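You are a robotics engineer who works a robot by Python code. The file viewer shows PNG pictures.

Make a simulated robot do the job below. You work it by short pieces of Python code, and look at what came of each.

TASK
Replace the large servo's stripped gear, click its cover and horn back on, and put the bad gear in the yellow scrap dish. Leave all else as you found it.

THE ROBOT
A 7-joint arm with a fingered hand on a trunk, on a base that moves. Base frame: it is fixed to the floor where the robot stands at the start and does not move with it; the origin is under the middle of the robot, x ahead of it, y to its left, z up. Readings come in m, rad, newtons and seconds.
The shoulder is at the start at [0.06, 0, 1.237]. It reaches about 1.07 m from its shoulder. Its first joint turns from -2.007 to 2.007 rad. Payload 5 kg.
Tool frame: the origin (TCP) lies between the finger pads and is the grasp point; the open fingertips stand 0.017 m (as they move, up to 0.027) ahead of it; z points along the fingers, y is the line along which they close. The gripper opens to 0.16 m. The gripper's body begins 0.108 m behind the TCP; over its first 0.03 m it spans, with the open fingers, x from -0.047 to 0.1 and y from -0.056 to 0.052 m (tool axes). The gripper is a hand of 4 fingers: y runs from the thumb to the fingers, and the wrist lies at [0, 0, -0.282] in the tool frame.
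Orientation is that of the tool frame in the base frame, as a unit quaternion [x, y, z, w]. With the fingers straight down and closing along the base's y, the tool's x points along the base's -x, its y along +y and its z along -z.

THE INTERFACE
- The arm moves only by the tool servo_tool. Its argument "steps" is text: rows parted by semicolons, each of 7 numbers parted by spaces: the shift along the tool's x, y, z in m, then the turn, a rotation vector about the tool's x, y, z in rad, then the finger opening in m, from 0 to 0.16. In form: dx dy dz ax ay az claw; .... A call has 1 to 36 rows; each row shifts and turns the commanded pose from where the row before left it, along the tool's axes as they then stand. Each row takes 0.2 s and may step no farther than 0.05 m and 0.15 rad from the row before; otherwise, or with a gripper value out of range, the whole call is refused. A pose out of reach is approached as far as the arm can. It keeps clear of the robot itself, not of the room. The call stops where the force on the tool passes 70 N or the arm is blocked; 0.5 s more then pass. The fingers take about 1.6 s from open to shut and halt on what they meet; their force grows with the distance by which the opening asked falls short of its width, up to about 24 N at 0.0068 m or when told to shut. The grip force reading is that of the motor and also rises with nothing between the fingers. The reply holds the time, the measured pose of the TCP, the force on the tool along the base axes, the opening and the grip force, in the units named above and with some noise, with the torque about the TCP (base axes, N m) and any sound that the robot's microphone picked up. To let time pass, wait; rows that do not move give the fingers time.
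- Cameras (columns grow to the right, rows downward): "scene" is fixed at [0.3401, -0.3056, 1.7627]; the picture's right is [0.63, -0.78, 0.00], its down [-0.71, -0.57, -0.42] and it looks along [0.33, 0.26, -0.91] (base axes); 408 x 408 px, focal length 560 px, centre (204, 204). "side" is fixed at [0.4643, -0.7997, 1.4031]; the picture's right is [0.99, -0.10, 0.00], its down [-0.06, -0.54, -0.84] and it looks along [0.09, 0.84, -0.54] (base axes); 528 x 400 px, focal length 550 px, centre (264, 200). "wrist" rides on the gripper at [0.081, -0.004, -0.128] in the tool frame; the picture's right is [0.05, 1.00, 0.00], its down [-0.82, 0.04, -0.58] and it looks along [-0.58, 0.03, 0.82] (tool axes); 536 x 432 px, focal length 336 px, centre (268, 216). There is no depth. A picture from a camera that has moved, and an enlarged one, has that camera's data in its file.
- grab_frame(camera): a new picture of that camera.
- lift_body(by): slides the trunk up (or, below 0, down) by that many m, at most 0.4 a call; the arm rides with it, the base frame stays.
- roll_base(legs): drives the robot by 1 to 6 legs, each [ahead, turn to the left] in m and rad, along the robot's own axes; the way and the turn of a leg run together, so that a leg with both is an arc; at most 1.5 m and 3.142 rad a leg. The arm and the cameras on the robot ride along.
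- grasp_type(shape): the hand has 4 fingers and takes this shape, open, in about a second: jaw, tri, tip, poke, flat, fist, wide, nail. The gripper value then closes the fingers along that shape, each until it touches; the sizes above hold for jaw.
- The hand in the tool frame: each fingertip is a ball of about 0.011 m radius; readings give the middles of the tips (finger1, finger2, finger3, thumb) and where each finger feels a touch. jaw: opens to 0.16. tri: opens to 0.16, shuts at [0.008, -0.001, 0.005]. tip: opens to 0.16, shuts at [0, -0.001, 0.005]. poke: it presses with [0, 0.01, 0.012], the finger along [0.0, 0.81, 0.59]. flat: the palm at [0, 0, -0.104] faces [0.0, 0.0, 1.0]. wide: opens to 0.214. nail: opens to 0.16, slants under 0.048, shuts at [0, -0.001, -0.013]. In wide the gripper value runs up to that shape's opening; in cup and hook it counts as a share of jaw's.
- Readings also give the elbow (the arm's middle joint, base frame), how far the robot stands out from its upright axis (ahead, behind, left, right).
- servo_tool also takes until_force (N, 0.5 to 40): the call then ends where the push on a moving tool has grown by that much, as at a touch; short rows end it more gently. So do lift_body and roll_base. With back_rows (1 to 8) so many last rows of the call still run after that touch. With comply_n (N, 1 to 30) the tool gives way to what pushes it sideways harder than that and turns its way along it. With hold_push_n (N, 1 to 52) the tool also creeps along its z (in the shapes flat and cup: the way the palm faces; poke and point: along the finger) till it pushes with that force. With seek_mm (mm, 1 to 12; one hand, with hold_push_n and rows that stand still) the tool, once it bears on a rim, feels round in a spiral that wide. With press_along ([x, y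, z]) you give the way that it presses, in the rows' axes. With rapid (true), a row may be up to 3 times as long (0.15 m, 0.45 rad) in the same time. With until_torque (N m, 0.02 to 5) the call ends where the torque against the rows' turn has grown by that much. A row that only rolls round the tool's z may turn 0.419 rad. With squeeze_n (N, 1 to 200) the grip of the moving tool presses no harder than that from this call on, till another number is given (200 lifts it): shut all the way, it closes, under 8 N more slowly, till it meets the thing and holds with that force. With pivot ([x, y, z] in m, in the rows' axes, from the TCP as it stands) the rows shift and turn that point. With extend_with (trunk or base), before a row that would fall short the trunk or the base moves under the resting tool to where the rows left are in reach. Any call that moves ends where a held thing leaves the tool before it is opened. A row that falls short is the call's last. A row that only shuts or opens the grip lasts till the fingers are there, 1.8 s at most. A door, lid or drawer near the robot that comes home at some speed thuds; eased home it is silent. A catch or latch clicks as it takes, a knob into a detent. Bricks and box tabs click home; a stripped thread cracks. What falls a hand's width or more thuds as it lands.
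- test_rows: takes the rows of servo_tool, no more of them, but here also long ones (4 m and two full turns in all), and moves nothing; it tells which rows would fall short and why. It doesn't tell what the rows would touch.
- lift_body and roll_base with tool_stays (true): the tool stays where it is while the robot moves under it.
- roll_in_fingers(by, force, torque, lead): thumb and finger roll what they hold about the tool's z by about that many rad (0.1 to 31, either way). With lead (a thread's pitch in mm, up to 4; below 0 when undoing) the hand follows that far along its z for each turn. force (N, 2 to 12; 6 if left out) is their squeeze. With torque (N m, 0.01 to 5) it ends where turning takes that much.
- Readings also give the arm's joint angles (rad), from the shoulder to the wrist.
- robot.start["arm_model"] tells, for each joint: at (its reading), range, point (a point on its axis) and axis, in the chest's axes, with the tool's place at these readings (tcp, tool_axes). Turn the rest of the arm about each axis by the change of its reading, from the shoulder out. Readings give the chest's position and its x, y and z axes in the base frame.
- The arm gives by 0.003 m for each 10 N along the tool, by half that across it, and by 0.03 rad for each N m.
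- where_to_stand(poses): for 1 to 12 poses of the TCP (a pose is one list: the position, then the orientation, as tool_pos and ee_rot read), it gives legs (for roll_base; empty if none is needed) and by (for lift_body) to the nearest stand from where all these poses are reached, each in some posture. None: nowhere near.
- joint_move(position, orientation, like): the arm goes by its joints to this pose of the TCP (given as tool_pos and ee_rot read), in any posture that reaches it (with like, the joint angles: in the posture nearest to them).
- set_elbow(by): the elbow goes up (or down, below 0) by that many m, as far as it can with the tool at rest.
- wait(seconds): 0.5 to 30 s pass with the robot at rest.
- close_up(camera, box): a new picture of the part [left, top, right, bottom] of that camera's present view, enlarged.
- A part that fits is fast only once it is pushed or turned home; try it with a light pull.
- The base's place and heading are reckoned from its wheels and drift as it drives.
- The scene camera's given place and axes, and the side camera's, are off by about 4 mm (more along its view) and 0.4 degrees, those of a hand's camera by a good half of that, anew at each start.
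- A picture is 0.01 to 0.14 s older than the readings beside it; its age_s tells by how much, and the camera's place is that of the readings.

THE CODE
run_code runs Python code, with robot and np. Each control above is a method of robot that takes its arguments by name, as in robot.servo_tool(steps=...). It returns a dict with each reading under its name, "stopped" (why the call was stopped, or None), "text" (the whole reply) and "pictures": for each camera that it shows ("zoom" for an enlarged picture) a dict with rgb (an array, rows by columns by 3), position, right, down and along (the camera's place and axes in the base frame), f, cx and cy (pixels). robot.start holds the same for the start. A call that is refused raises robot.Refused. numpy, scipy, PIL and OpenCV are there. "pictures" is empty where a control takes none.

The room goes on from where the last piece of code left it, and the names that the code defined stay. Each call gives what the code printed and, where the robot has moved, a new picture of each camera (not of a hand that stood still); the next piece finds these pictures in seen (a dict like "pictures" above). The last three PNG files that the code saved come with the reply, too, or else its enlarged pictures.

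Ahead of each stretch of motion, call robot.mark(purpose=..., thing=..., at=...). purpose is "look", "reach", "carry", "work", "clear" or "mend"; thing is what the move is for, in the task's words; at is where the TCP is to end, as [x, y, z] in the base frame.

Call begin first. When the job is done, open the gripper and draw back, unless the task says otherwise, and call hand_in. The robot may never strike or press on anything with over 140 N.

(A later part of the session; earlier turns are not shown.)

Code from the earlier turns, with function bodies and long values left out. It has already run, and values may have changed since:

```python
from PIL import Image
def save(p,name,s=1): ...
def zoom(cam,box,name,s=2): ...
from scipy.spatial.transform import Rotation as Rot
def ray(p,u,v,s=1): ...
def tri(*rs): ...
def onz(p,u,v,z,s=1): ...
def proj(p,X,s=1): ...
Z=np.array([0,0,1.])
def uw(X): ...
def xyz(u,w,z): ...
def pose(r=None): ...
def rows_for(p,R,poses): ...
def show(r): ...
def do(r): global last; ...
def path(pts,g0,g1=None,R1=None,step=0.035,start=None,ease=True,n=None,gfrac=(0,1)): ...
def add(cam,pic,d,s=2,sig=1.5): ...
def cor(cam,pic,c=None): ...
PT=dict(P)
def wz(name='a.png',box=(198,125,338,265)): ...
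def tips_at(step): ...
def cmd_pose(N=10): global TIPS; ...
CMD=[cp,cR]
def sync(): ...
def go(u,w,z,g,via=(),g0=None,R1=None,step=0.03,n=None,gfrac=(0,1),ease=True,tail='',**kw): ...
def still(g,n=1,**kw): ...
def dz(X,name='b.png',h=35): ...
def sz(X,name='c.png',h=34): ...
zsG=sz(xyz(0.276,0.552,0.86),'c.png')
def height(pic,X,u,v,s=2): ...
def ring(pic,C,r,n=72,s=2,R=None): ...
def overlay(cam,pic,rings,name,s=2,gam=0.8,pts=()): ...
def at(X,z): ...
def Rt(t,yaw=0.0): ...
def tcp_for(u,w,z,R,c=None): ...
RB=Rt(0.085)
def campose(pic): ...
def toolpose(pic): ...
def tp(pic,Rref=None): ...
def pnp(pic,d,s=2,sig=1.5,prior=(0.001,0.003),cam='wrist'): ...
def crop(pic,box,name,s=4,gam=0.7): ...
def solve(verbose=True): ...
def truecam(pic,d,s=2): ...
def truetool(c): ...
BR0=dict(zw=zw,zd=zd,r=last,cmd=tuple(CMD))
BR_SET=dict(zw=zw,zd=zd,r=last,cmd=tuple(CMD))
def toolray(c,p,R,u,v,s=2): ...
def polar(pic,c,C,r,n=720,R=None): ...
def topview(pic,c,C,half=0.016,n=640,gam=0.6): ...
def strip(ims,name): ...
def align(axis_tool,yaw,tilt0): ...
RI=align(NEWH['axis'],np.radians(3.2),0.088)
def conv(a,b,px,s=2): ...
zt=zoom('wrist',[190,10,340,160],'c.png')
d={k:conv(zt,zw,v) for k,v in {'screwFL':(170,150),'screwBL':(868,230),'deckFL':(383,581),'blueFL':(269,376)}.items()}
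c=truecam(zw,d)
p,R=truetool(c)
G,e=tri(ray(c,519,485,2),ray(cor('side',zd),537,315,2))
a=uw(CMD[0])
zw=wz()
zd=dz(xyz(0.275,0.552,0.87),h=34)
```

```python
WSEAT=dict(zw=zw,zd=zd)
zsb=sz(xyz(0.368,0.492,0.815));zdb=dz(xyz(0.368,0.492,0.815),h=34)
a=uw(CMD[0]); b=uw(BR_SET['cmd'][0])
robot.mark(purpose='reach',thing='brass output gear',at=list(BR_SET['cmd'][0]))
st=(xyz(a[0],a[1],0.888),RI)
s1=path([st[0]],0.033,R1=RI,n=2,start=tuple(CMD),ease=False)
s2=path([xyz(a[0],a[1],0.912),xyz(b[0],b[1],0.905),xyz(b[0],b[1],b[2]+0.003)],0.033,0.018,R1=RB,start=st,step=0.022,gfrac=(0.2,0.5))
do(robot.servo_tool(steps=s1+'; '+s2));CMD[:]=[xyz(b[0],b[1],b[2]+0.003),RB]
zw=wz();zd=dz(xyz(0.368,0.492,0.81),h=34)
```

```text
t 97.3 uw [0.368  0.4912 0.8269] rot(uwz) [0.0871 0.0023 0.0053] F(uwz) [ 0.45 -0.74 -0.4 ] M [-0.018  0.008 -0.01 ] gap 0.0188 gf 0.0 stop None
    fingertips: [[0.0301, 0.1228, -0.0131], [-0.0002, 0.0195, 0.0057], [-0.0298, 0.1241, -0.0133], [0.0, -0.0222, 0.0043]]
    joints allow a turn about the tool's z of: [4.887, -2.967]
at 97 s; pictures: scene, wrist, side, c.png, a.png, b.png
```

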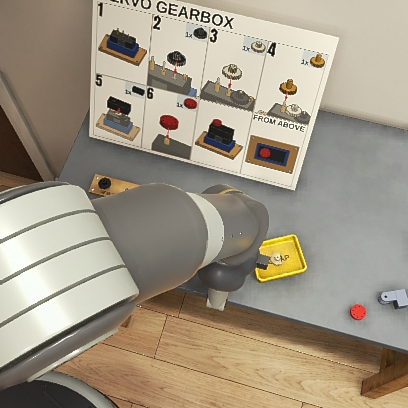

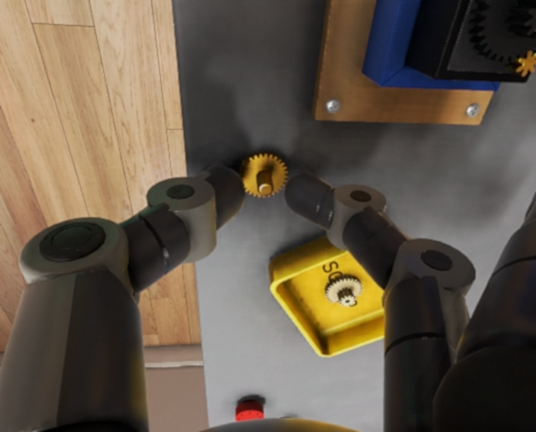

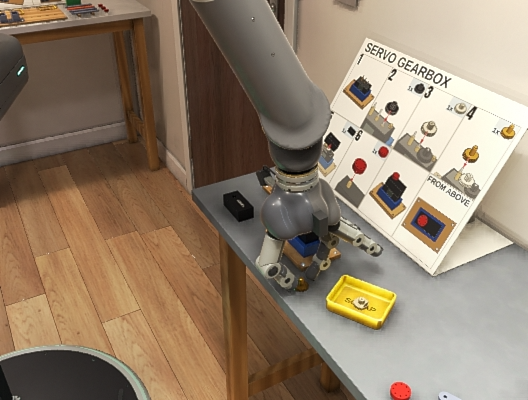

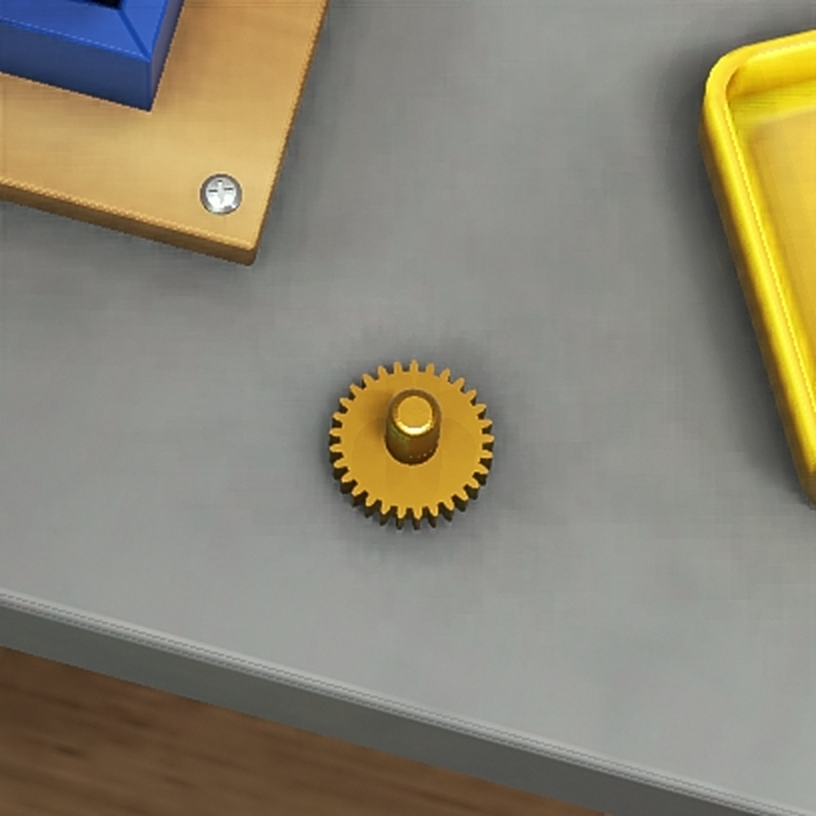

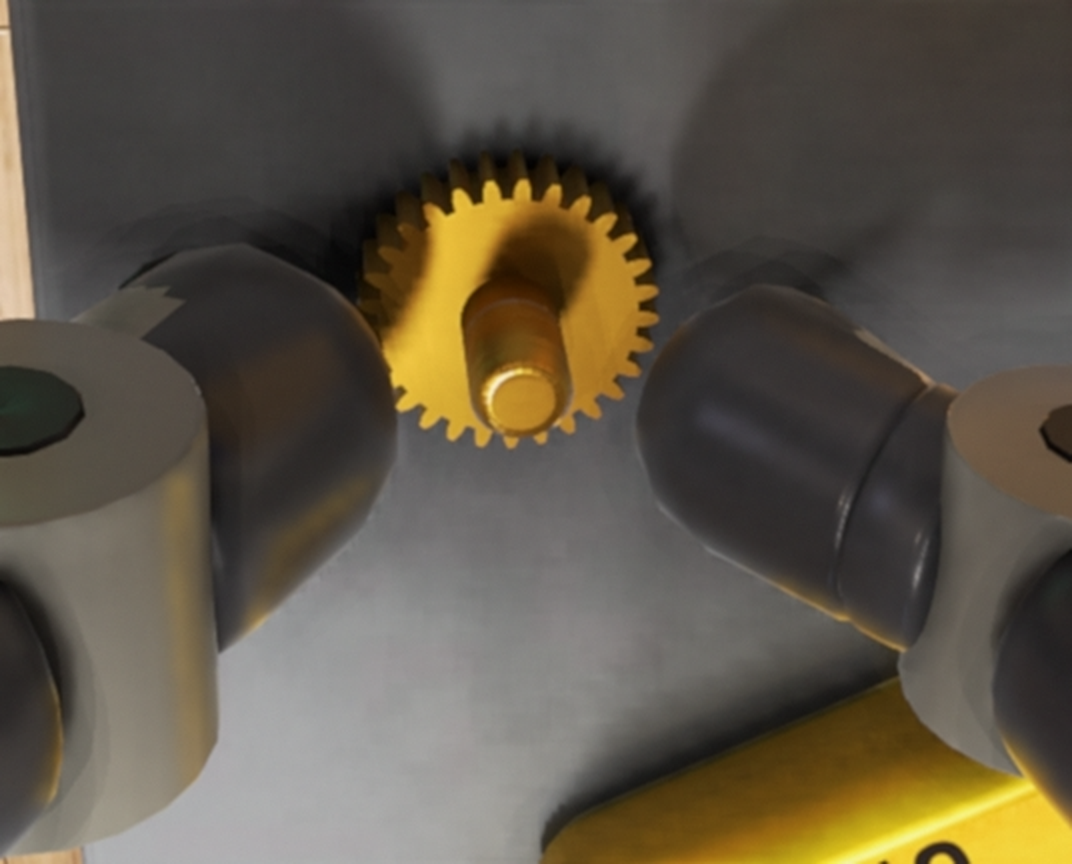

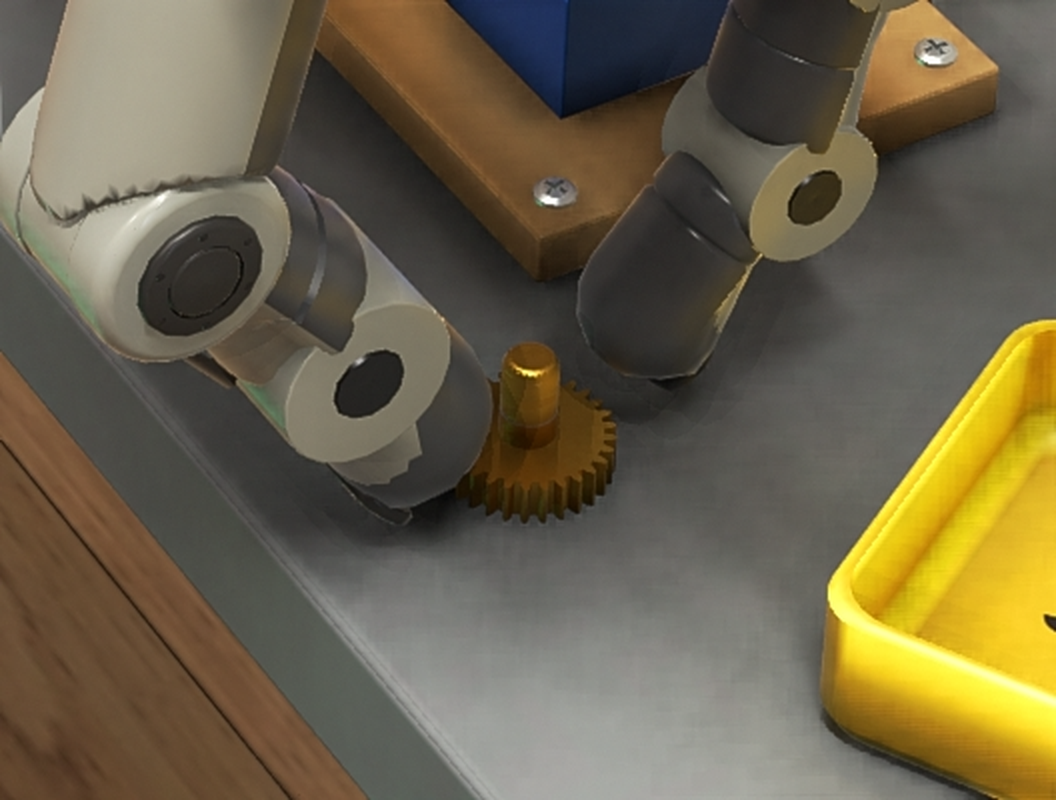

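```python
PT['brassT'],e=tri(ray(cor('scene',zsb),413,411,2),ray(cor('side',zd),531,353,2));print(uw(PT['brassT']),e)
zt=zoom('wrist',[310,20,510,180],'c.png')
c0=cor('wrist',zt)
for k in ['screwFR','screwBR','blueFR']: print(k,proj(c0,PT[k],2))
c=truecam(BR0['zw'],{'wpin':(484,514),'bpin':(474,634),'motor':(544,673),'deckFL':(328,91),'deckFR':(330,672),'screwBR':(697,610),'blueBR':(653,626),'boardBR':(745,647)})
p0,R0b=truetool(c)
Sh,e=tri(ray(c,510,433,2),(at(PT['opin'],0.8836),np.array([1.,0,0])),(at(PT['opin'],0.8836),np.array([0,1.,0])))
Sh=onz(c,510,433,0.8836,2);print(uw(Sh)); BRT=R0b.inv().apply(Sh-p0);print('shaft top in tool',BRT)
```

```text
[0.3673 0.4912 0.8195] [1.8024330286669934e-05, 1.802433028680011e-05]
screwFR [113.6646 461.0745]
screwBR [865.7453 486.2915]
blueFR [365.0372 359.4027]
pnp [ 0.0002  0.001  -0.0007  0.0011 -0.0018  0.0006] 2.0
true tool [0.2593 0.5532 0.8868] rot [ 0.0837 -0.0042 -0.0018] | cmd [0.3681 0.492  0.826 ] [ 0.085  0.    -0.   ]
[0.2587 0.5529 0.8836]
shaft top in tool [ 0.0006 -0.0005  0.0031]
at 97 s; pictures: c.png
```

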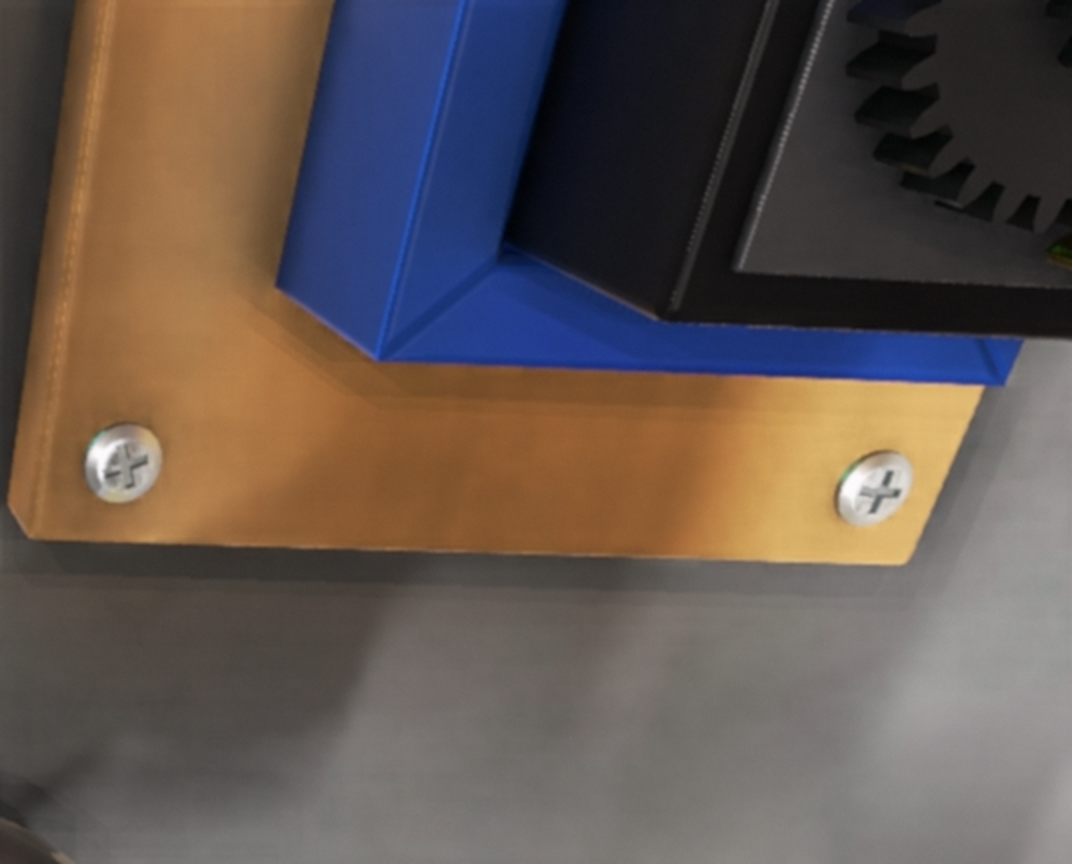

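```python
d={k:conv(zt,zw,v) for k,v in {'screwFR':(125,463),'screwBR':(877,489),'blueFR':(379,360),'blueBR':(1004,385),'deckFR':(739,269)}.items()};d['brassT']=(522,400)
c=truecam(zw,d);p,R=truetool(c)
want=PT['brassT']-R.apply(BRT);dv=uw(want-p);print(dv)
a=uw(CMD[0])+dv
go(*a,0.015,g0=0.018,R1=RB,n=2,ease=False,tail='; 0 0 0 0 0 0 0.015')
zw=wz()
```

```text
pnp [-0.0012  0.0002  0.0009  0.003   0.0038 -0.0007] 2.2
true tool [0.3692 0.4903 0.8254] rot [0.0917 0.0065 0.0081] | cmd [0.3681 0.492  0.826 ] [ 0.085  0.    -0.   ]
[-0.0012  0.0012 -0.0027]
t 98.4 uw [0.3681 0.4922 0.8233] rot(uwz) [0.0871 0.0023 0.0053] F(uwz) [-0.42 -0.47  0.1 ] M [ 0.024 -0.021  0.01 ] gap 0.0136 gf 0.0 stop None
    fingertips: [[0.0297, 0.1187, -0.0087], [0.0003, 0.0167, 0.0052], [-0.0302, 0.1229, -0.0143], [-0.0003, -0.0196, 0.0043]]
    joints allow a turn about the tool's z of: [4.887, -2.793]
at 98 s; pictures: scene, wrist, side, a.png
```

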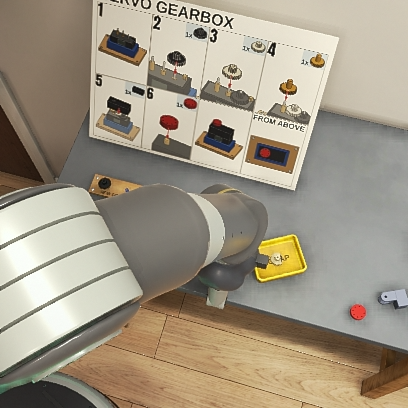

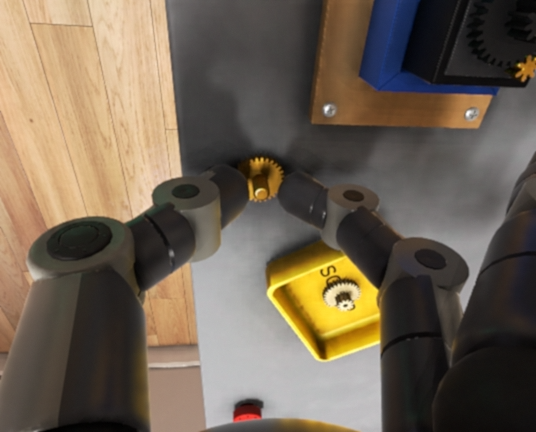

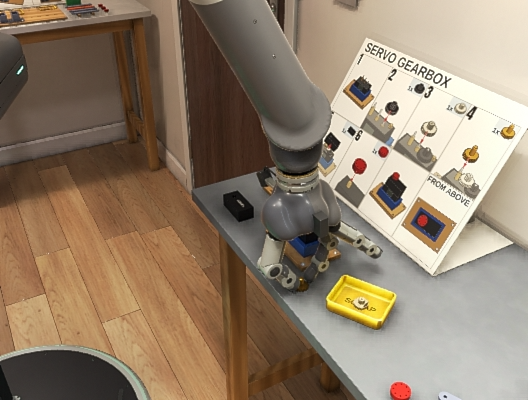

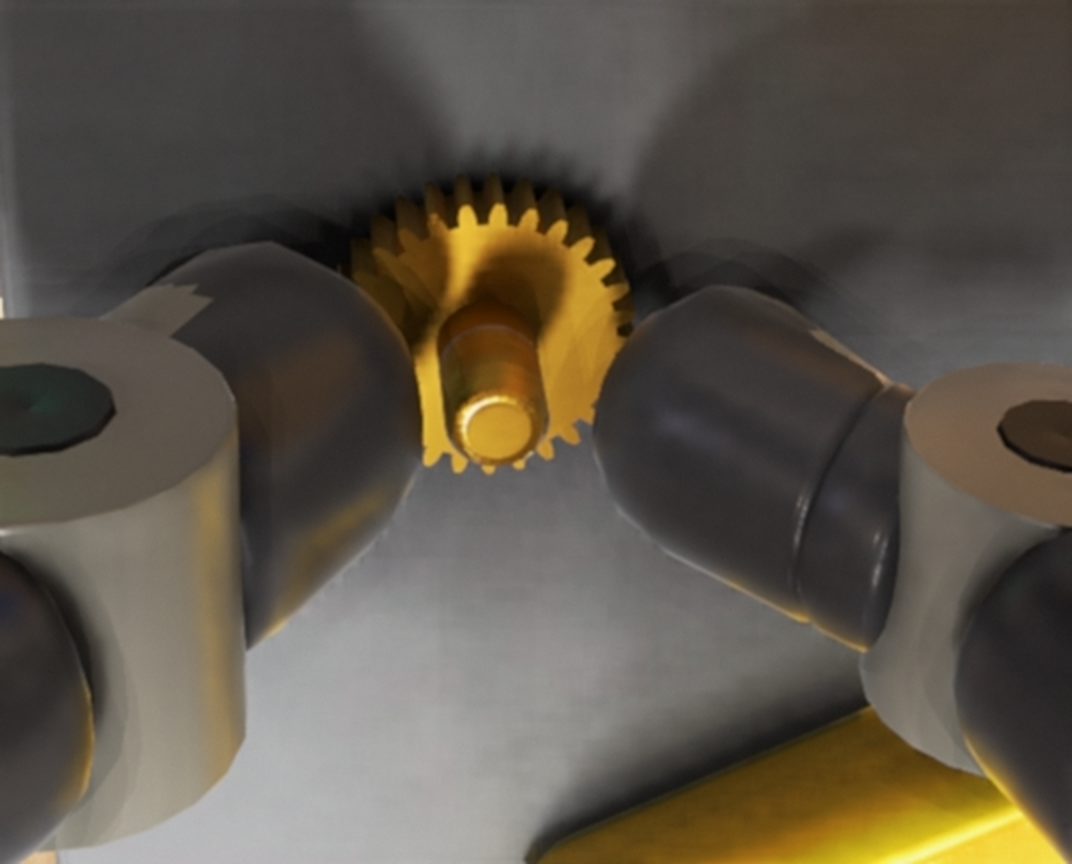

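```python
a=uw(CMD[0])+np.array([0,-0.0007,-0.0002])
go(*a,0.011,R1=RB,n=1,tail='; 0 0 0 0 0 0 0; 0 0 0 0 0 0 0; 0 0 0 0 0 0 0',squeeze_n=6)
zw=wz('c.png')
robot.mark(purpose='carry',thing='brass output gear',at=list(xyz(0.2593,0.5535,0.887)))
go(a[0],a[1],a[2]+0.012,0.0,R1=RB,n=3)
zw=wz();zd=dz(xyz(0.368,0.492,0.82),h=34)
```

```text
t 100.1 uw [0.3676 0.4921 0.8223] rot(uwz) [0.0871 0.0023 0.0053] F(uwz) [ 0.04 -0.67  0.  ] M [-0.001  0.022  0.   ] gap 0.0059 gf 5.8 stop None
    mean force: [-0.34, -0.16, 0.33]
    fingertips: [[0.03, 0.1018, 0.0009], [-0.0005, 0.0121, 0.0056], [-0.0304, 0.103, 0.0013], [0.0007, -0.0145, 0.0039]]
    touch: [-, [-0.0009, 0.0047, 0.0087], -, [-0.001, -0.0064, 0.0062]]
    joints allow a turn about the tool's z of: [4.887, -2.793]
t 101.1 uw [0.3688 0.4918 0.8334] rot(uwz) [0.0882 0.0006 0.0053] F(uwz) [ 0.18 -0.08  0.  ] M [-0.041  0.007 -0.03 ] gap 0.0058 gf 5.6 stop None
    fingertips: [[0.0298, 0.0992, 0.0031], [-0.0005, 0.0121, 0.0056], [-0.0299, 0.0968, 0.004], [0.0007, -0.0145, 0.0039]]
    touch: [-, [-0.001, 0.0046, 0.0099], -, [-0.0005, -0.0056, 0.0072]]
    joints allow a turn about the tool's z of: [4.887, -2.793]
at 101 s; pictures: scene, wrist, side, c.png, a.png, b.png
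```

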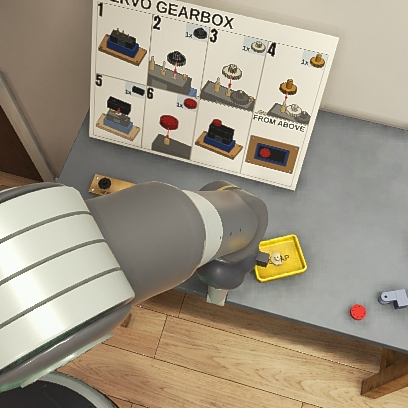

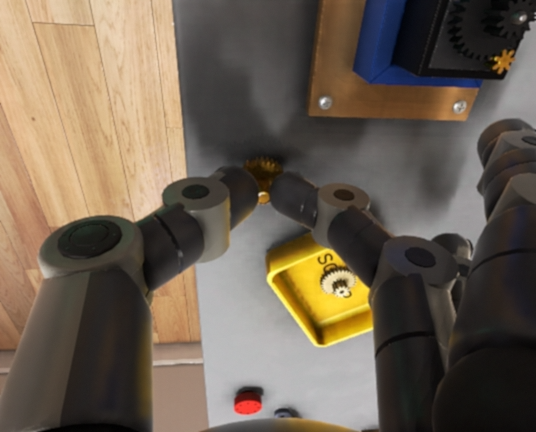

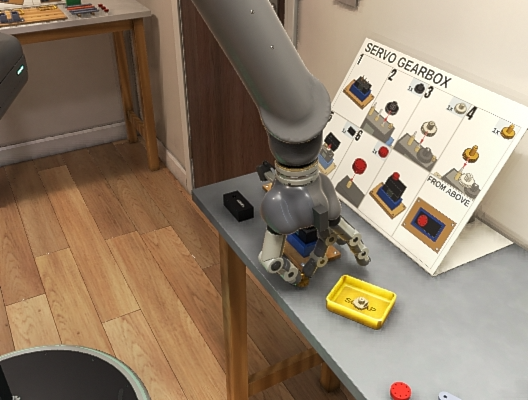

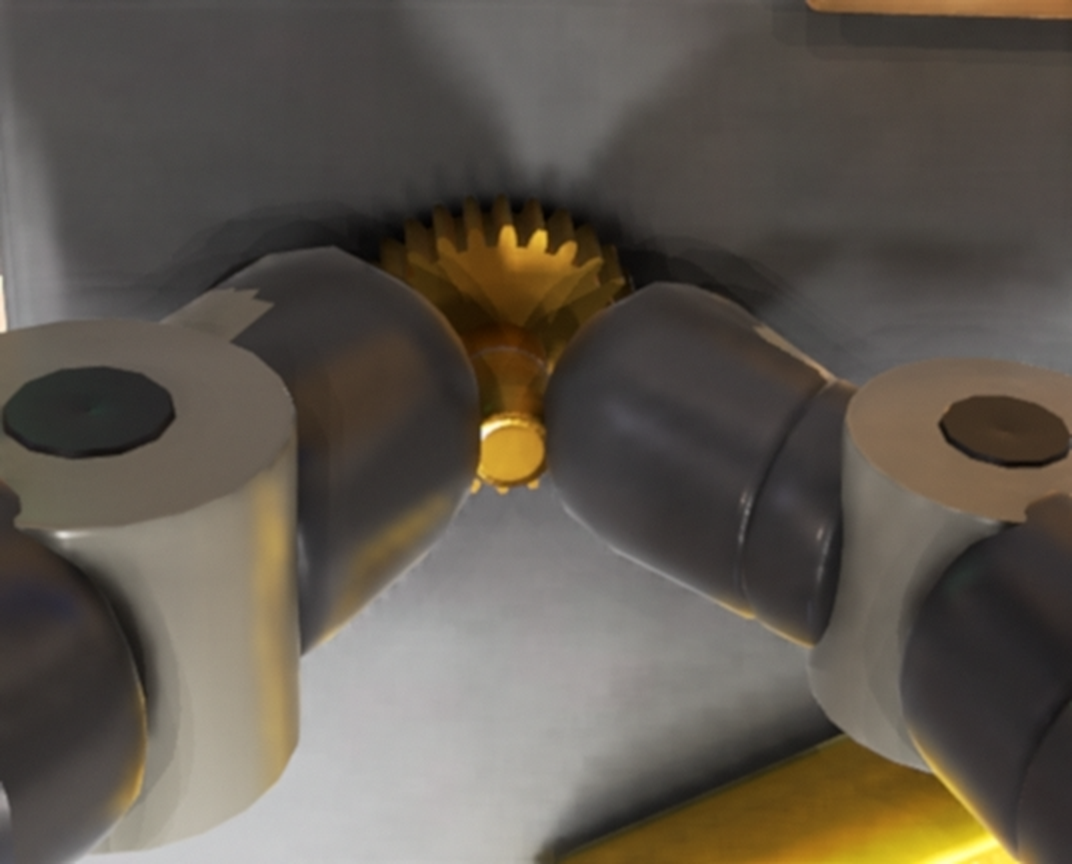

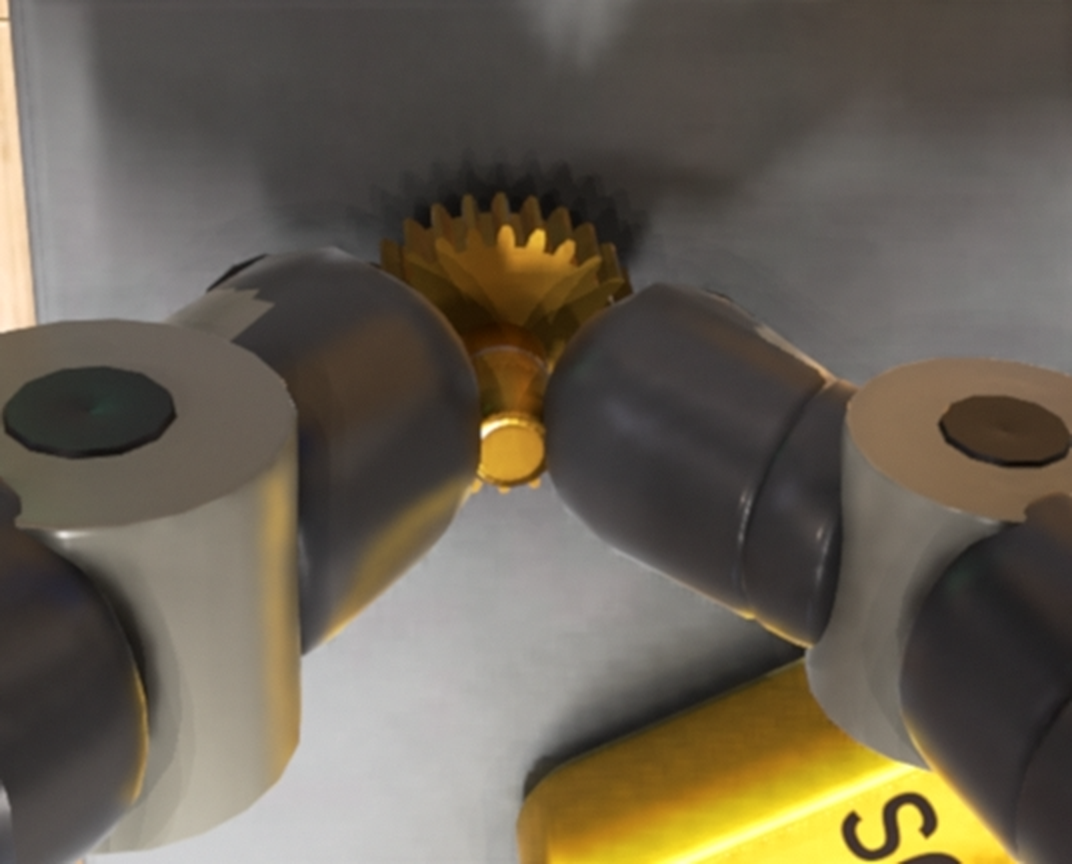

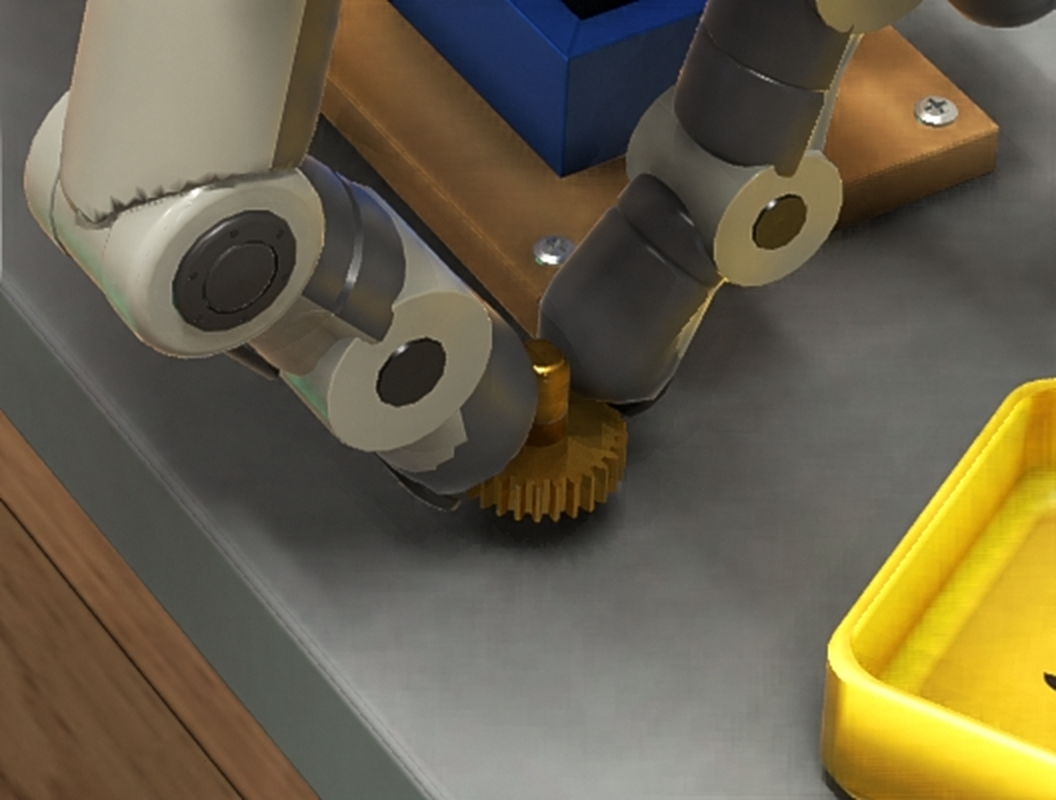

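```python
a=uw(CMD[0])
go(0.2578,0.5535,0.8995,0.0,via=[(a[0],a[1],0.895),(0.33,0.512,0.915),(0.2578,0.5535,0.918)],R1=RB,step=0.02)
zw=wz();zd=dz(xyz(0.265,0.552,0.88),h=34);zt=zoom('wrist',[180,30,330,180],'c.png')
```

```text
t 103.5 uw [0.2581 0.554  0.8998] rot(uwz) [0.0888 0.0034 0.0053] F(uwz) [-0.54  0.01  0.9 ] M [-0.018  0.008 -0.01 ] gap 0.0058 gf 6.0 stop None
    fingertips: [[0.0298, 0.0992, 0.0031], [-0.0005, 0.0121, 0.0056], [-0.0299, 0.0968, 0.004], [0.0007, -0.0145, 0.0039]]
    touch: [-, [-0.0008, 0.0051, 0.0085], -, [-0.0007, -0.0066, 0.0068]]
    joints allow a turn about the tool's z of: [4.712, -2.967]
at 104 s; pictures: scene, wrist, side, a.png, b.png, c.png
```

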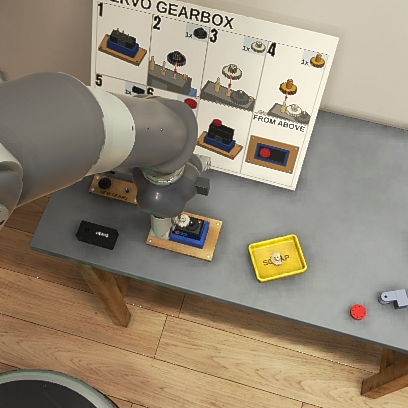

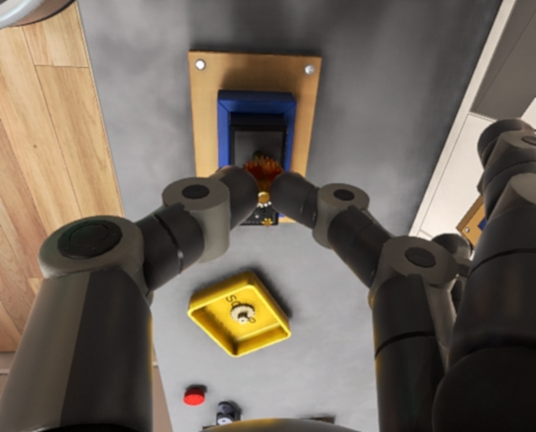

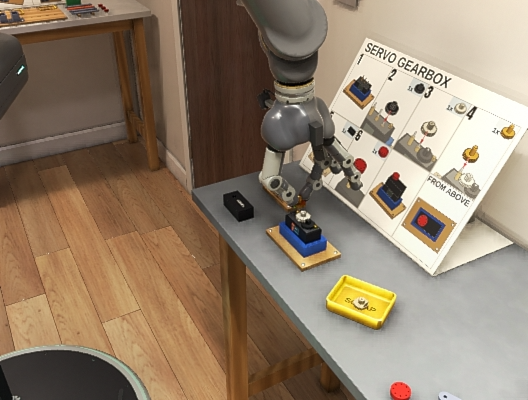

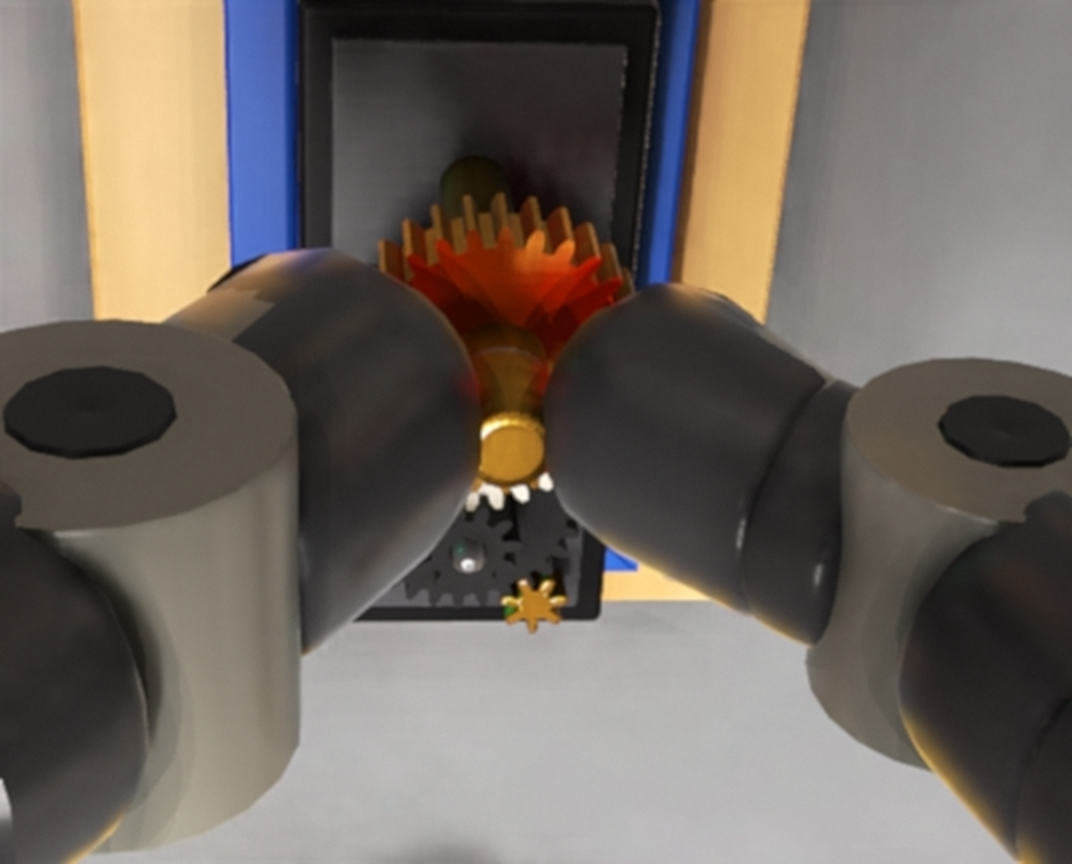

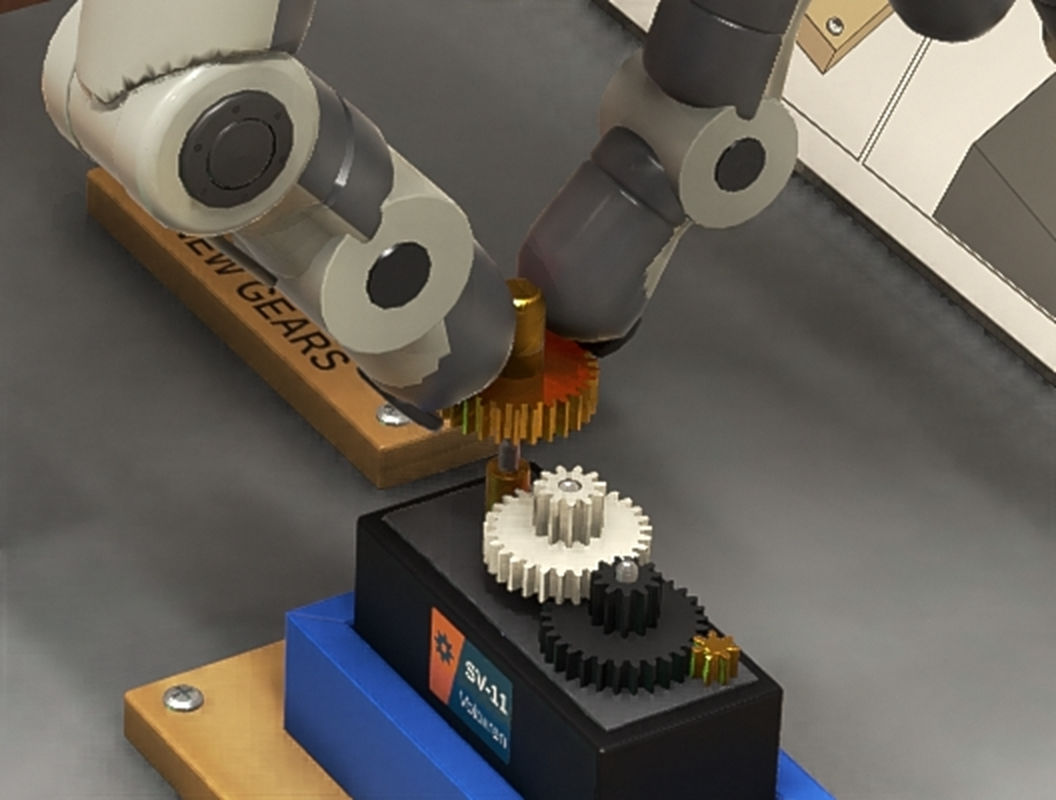

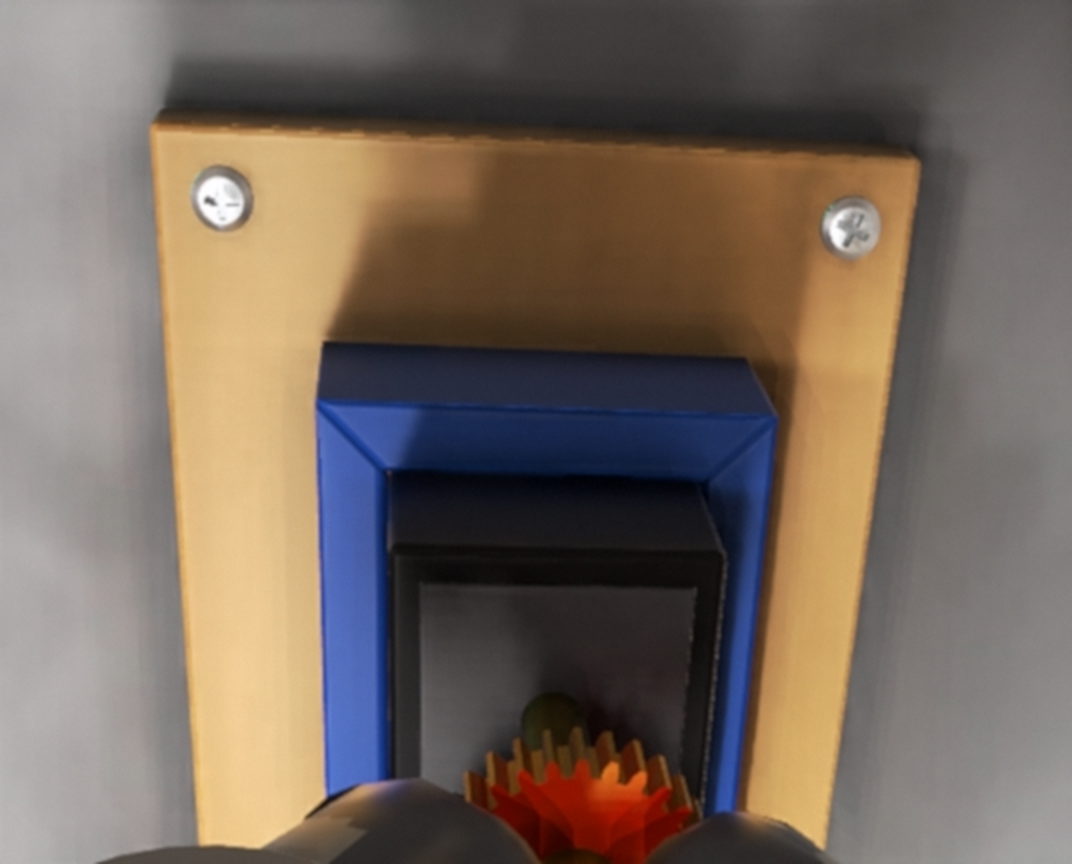

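```python
d={k:conv(zt,zw,v) for k,v in {'screwFL':(221,199),'screwBL':(852,228),'blueFL':(317,401)}.items()};d.update({'deckFL':(333,39),'bpin':(467,563),'motor':(533,605),'blueBR':(637,570)})
c=truecam(zw,d);p,R=truetool(c)
G,e=tri(ray(c,512,453,2),ray(cor('side',zd),521,288,2));print(uw(G),e,'in tool',R.inv().apply(G-p),'pin',uw(PT['opin']))
strip([topview(zw,c,G-[0,0,0.0133]),topview(zw,c,G-[0,0,0.0188])],'a.png')
overlay('side',zd,[(G,0.003),(G-[0,0,0.0133],0.0122),(G-[0,0,0.0133],0.00375),(G-[0,0,0.0188],0.0122),(at(PT['opin'],0.8648),0.003)],'b.png',s=3,pts=[G])
im=Image.open('b.png').crop((580,380,1030,850)).resize((900,940));im.save('b.png')
cs_=truecam(WSEAT['zw'],{'opin':(552,315),'bpin':(495,641),'motor':(564,688),'deckFR':(318,678),'screwBR':(710,626),'blueBR':(670,641),'blueFR':(205,624)})
strip([topview(WSEAT['zw'],cs_,PT['wpin'])],'c.png')
```

```text
pnp [ 0.001  -0.0001  0.0009  0.0007  0.0017 -0.0024] 1.3
true tool [0.2594 0.5527 0.8984] rot [0.089  0.0019 0.0063] | cmd [0.2578 0.5535 0.8995] [ 0.085  0.    -0.   ]
[0.2598 0.5525 0.8963] [4.0377029331258915e-05, 4.037702933118847e-05] in tool [-0.0004 -0.0003  0.0021] pin [0.2587 0.5524 0.8726]
pnp [ 0.0016 -0.0005 -0.0007 -0.0004  0.0003  0.0001] 1.7
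at 104 s; pictures: a.png, b.png, c.png
```

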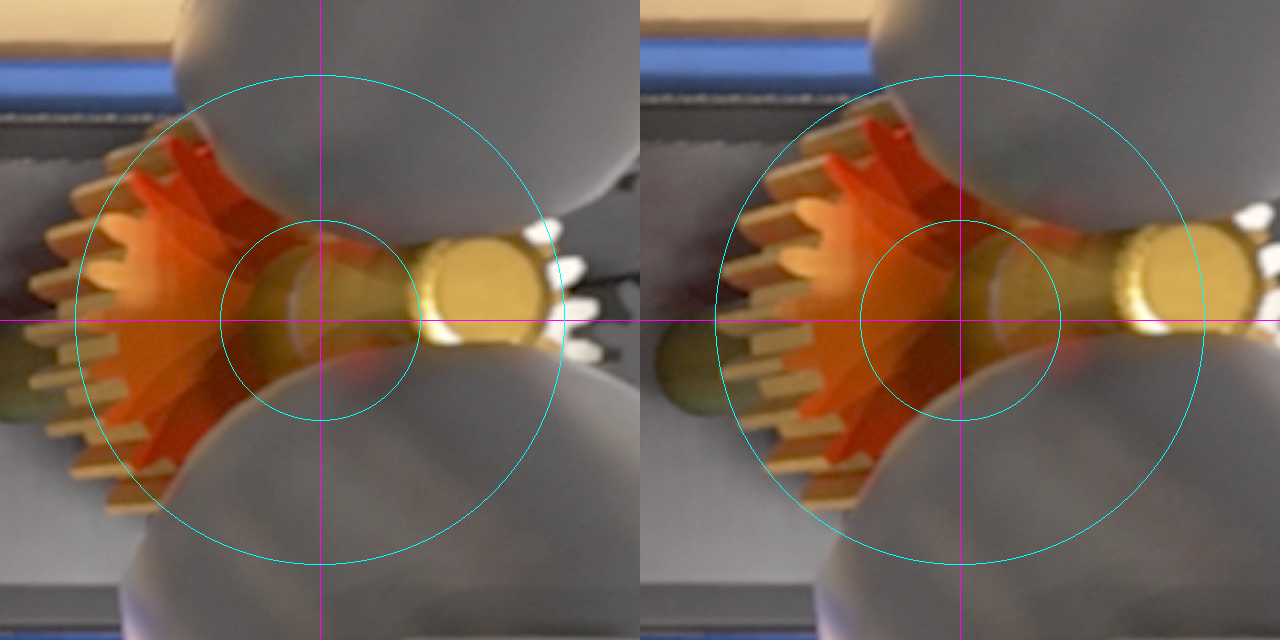

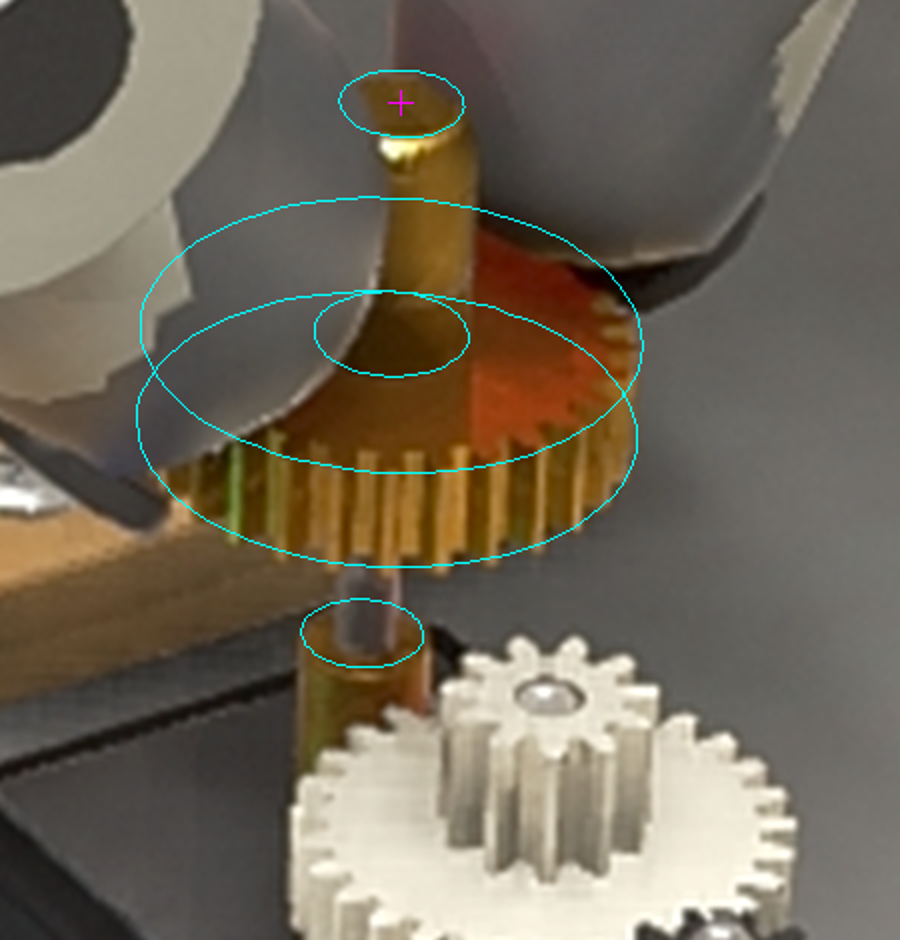

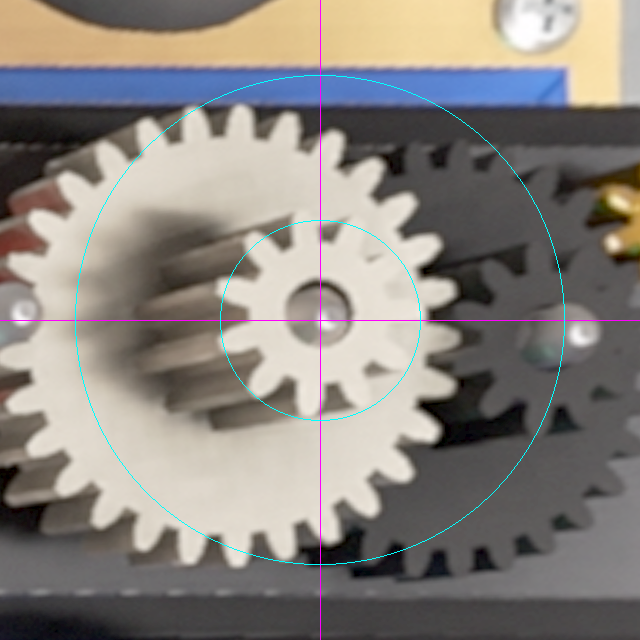

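```python
def topview2(pic,c,C,**k): return topview(pic,c,C,**k)
c1=cor('scene',zsG)
strip([topview(zsG,c1,at(PT['opin'],0.8703)),topview(zsb,cor('scene',zsb),PT['brassT']-[0,0,0.0133])],'a.png')
for pic,cc,C in [(zsG,c1,at(PT['opin'],0.8703)),(zsb,cor('scene',zsb),PT['brassT']-[0,0,0.0133])]:
    a_,g_=polar(pic,cc,C,0.0114)
    F=np.fft.rfft(g_-g_.mean());k=np.argmax(np.abs(F[20:40]))+20;print(k,np.degrees(-np.angle(F[k])/k))
```

```text
28 5.0416484697508945
29 4.157660986663305
at 104 s; pictures: a.png
```

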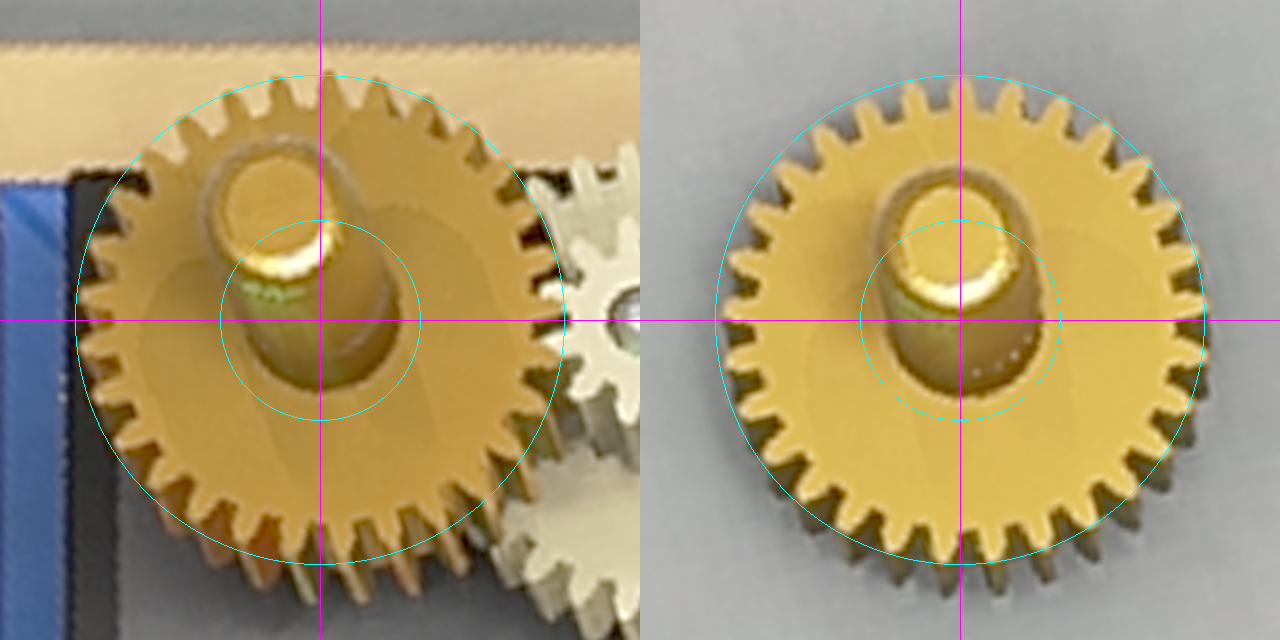

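```python
BRH=R.inv().apply(G-p)
Ry=Rot.from_rotvec(Z*np.radians(-6.0)); RB2=Ry*RB
newp=G+Ry.apply(p-G)+(at(PT['opin'],G[2]-0.0032)-G)
a=uw(CMD[0]+(newp-p));print(a)
go(*a,0.0,R1=RB2,n=3,ease=False)
zw=wz();zd=dz(xyz(0.265,0.552,0.88),h=34);zt=zoom('wrist',[170,30,320,180],'c.png')
```

```text
[0.2567 0.5534 0.8963]
t 104.5 uw [0.2587 0.5533 0.8949] rot(uwz) [ 0.0905 -0.0028 -0.0996] F(uwz) [ 0.3   0.96 -1.  ] M [-0.009  0.004  0.03 ] gap 0.0058 gf 6.2 stop None
    fingertips: [[0.0298, 0.0992, 0.0031], [-0.0005, 0.0121, 0.0056], [-0.0299, 0.0968, 0.004], [0.0007, -0.0145, 0.0039]]
    touch: [-, [-0.0004, 0.0054, 0.009], -, [-0.0014, -0.0063, 0.0072]]
    joints allow a turn about the tool's z of: [4.712, -3.142]
at 105 s; pictures: scene, wrist, side, a.png, b.png, c.png
```

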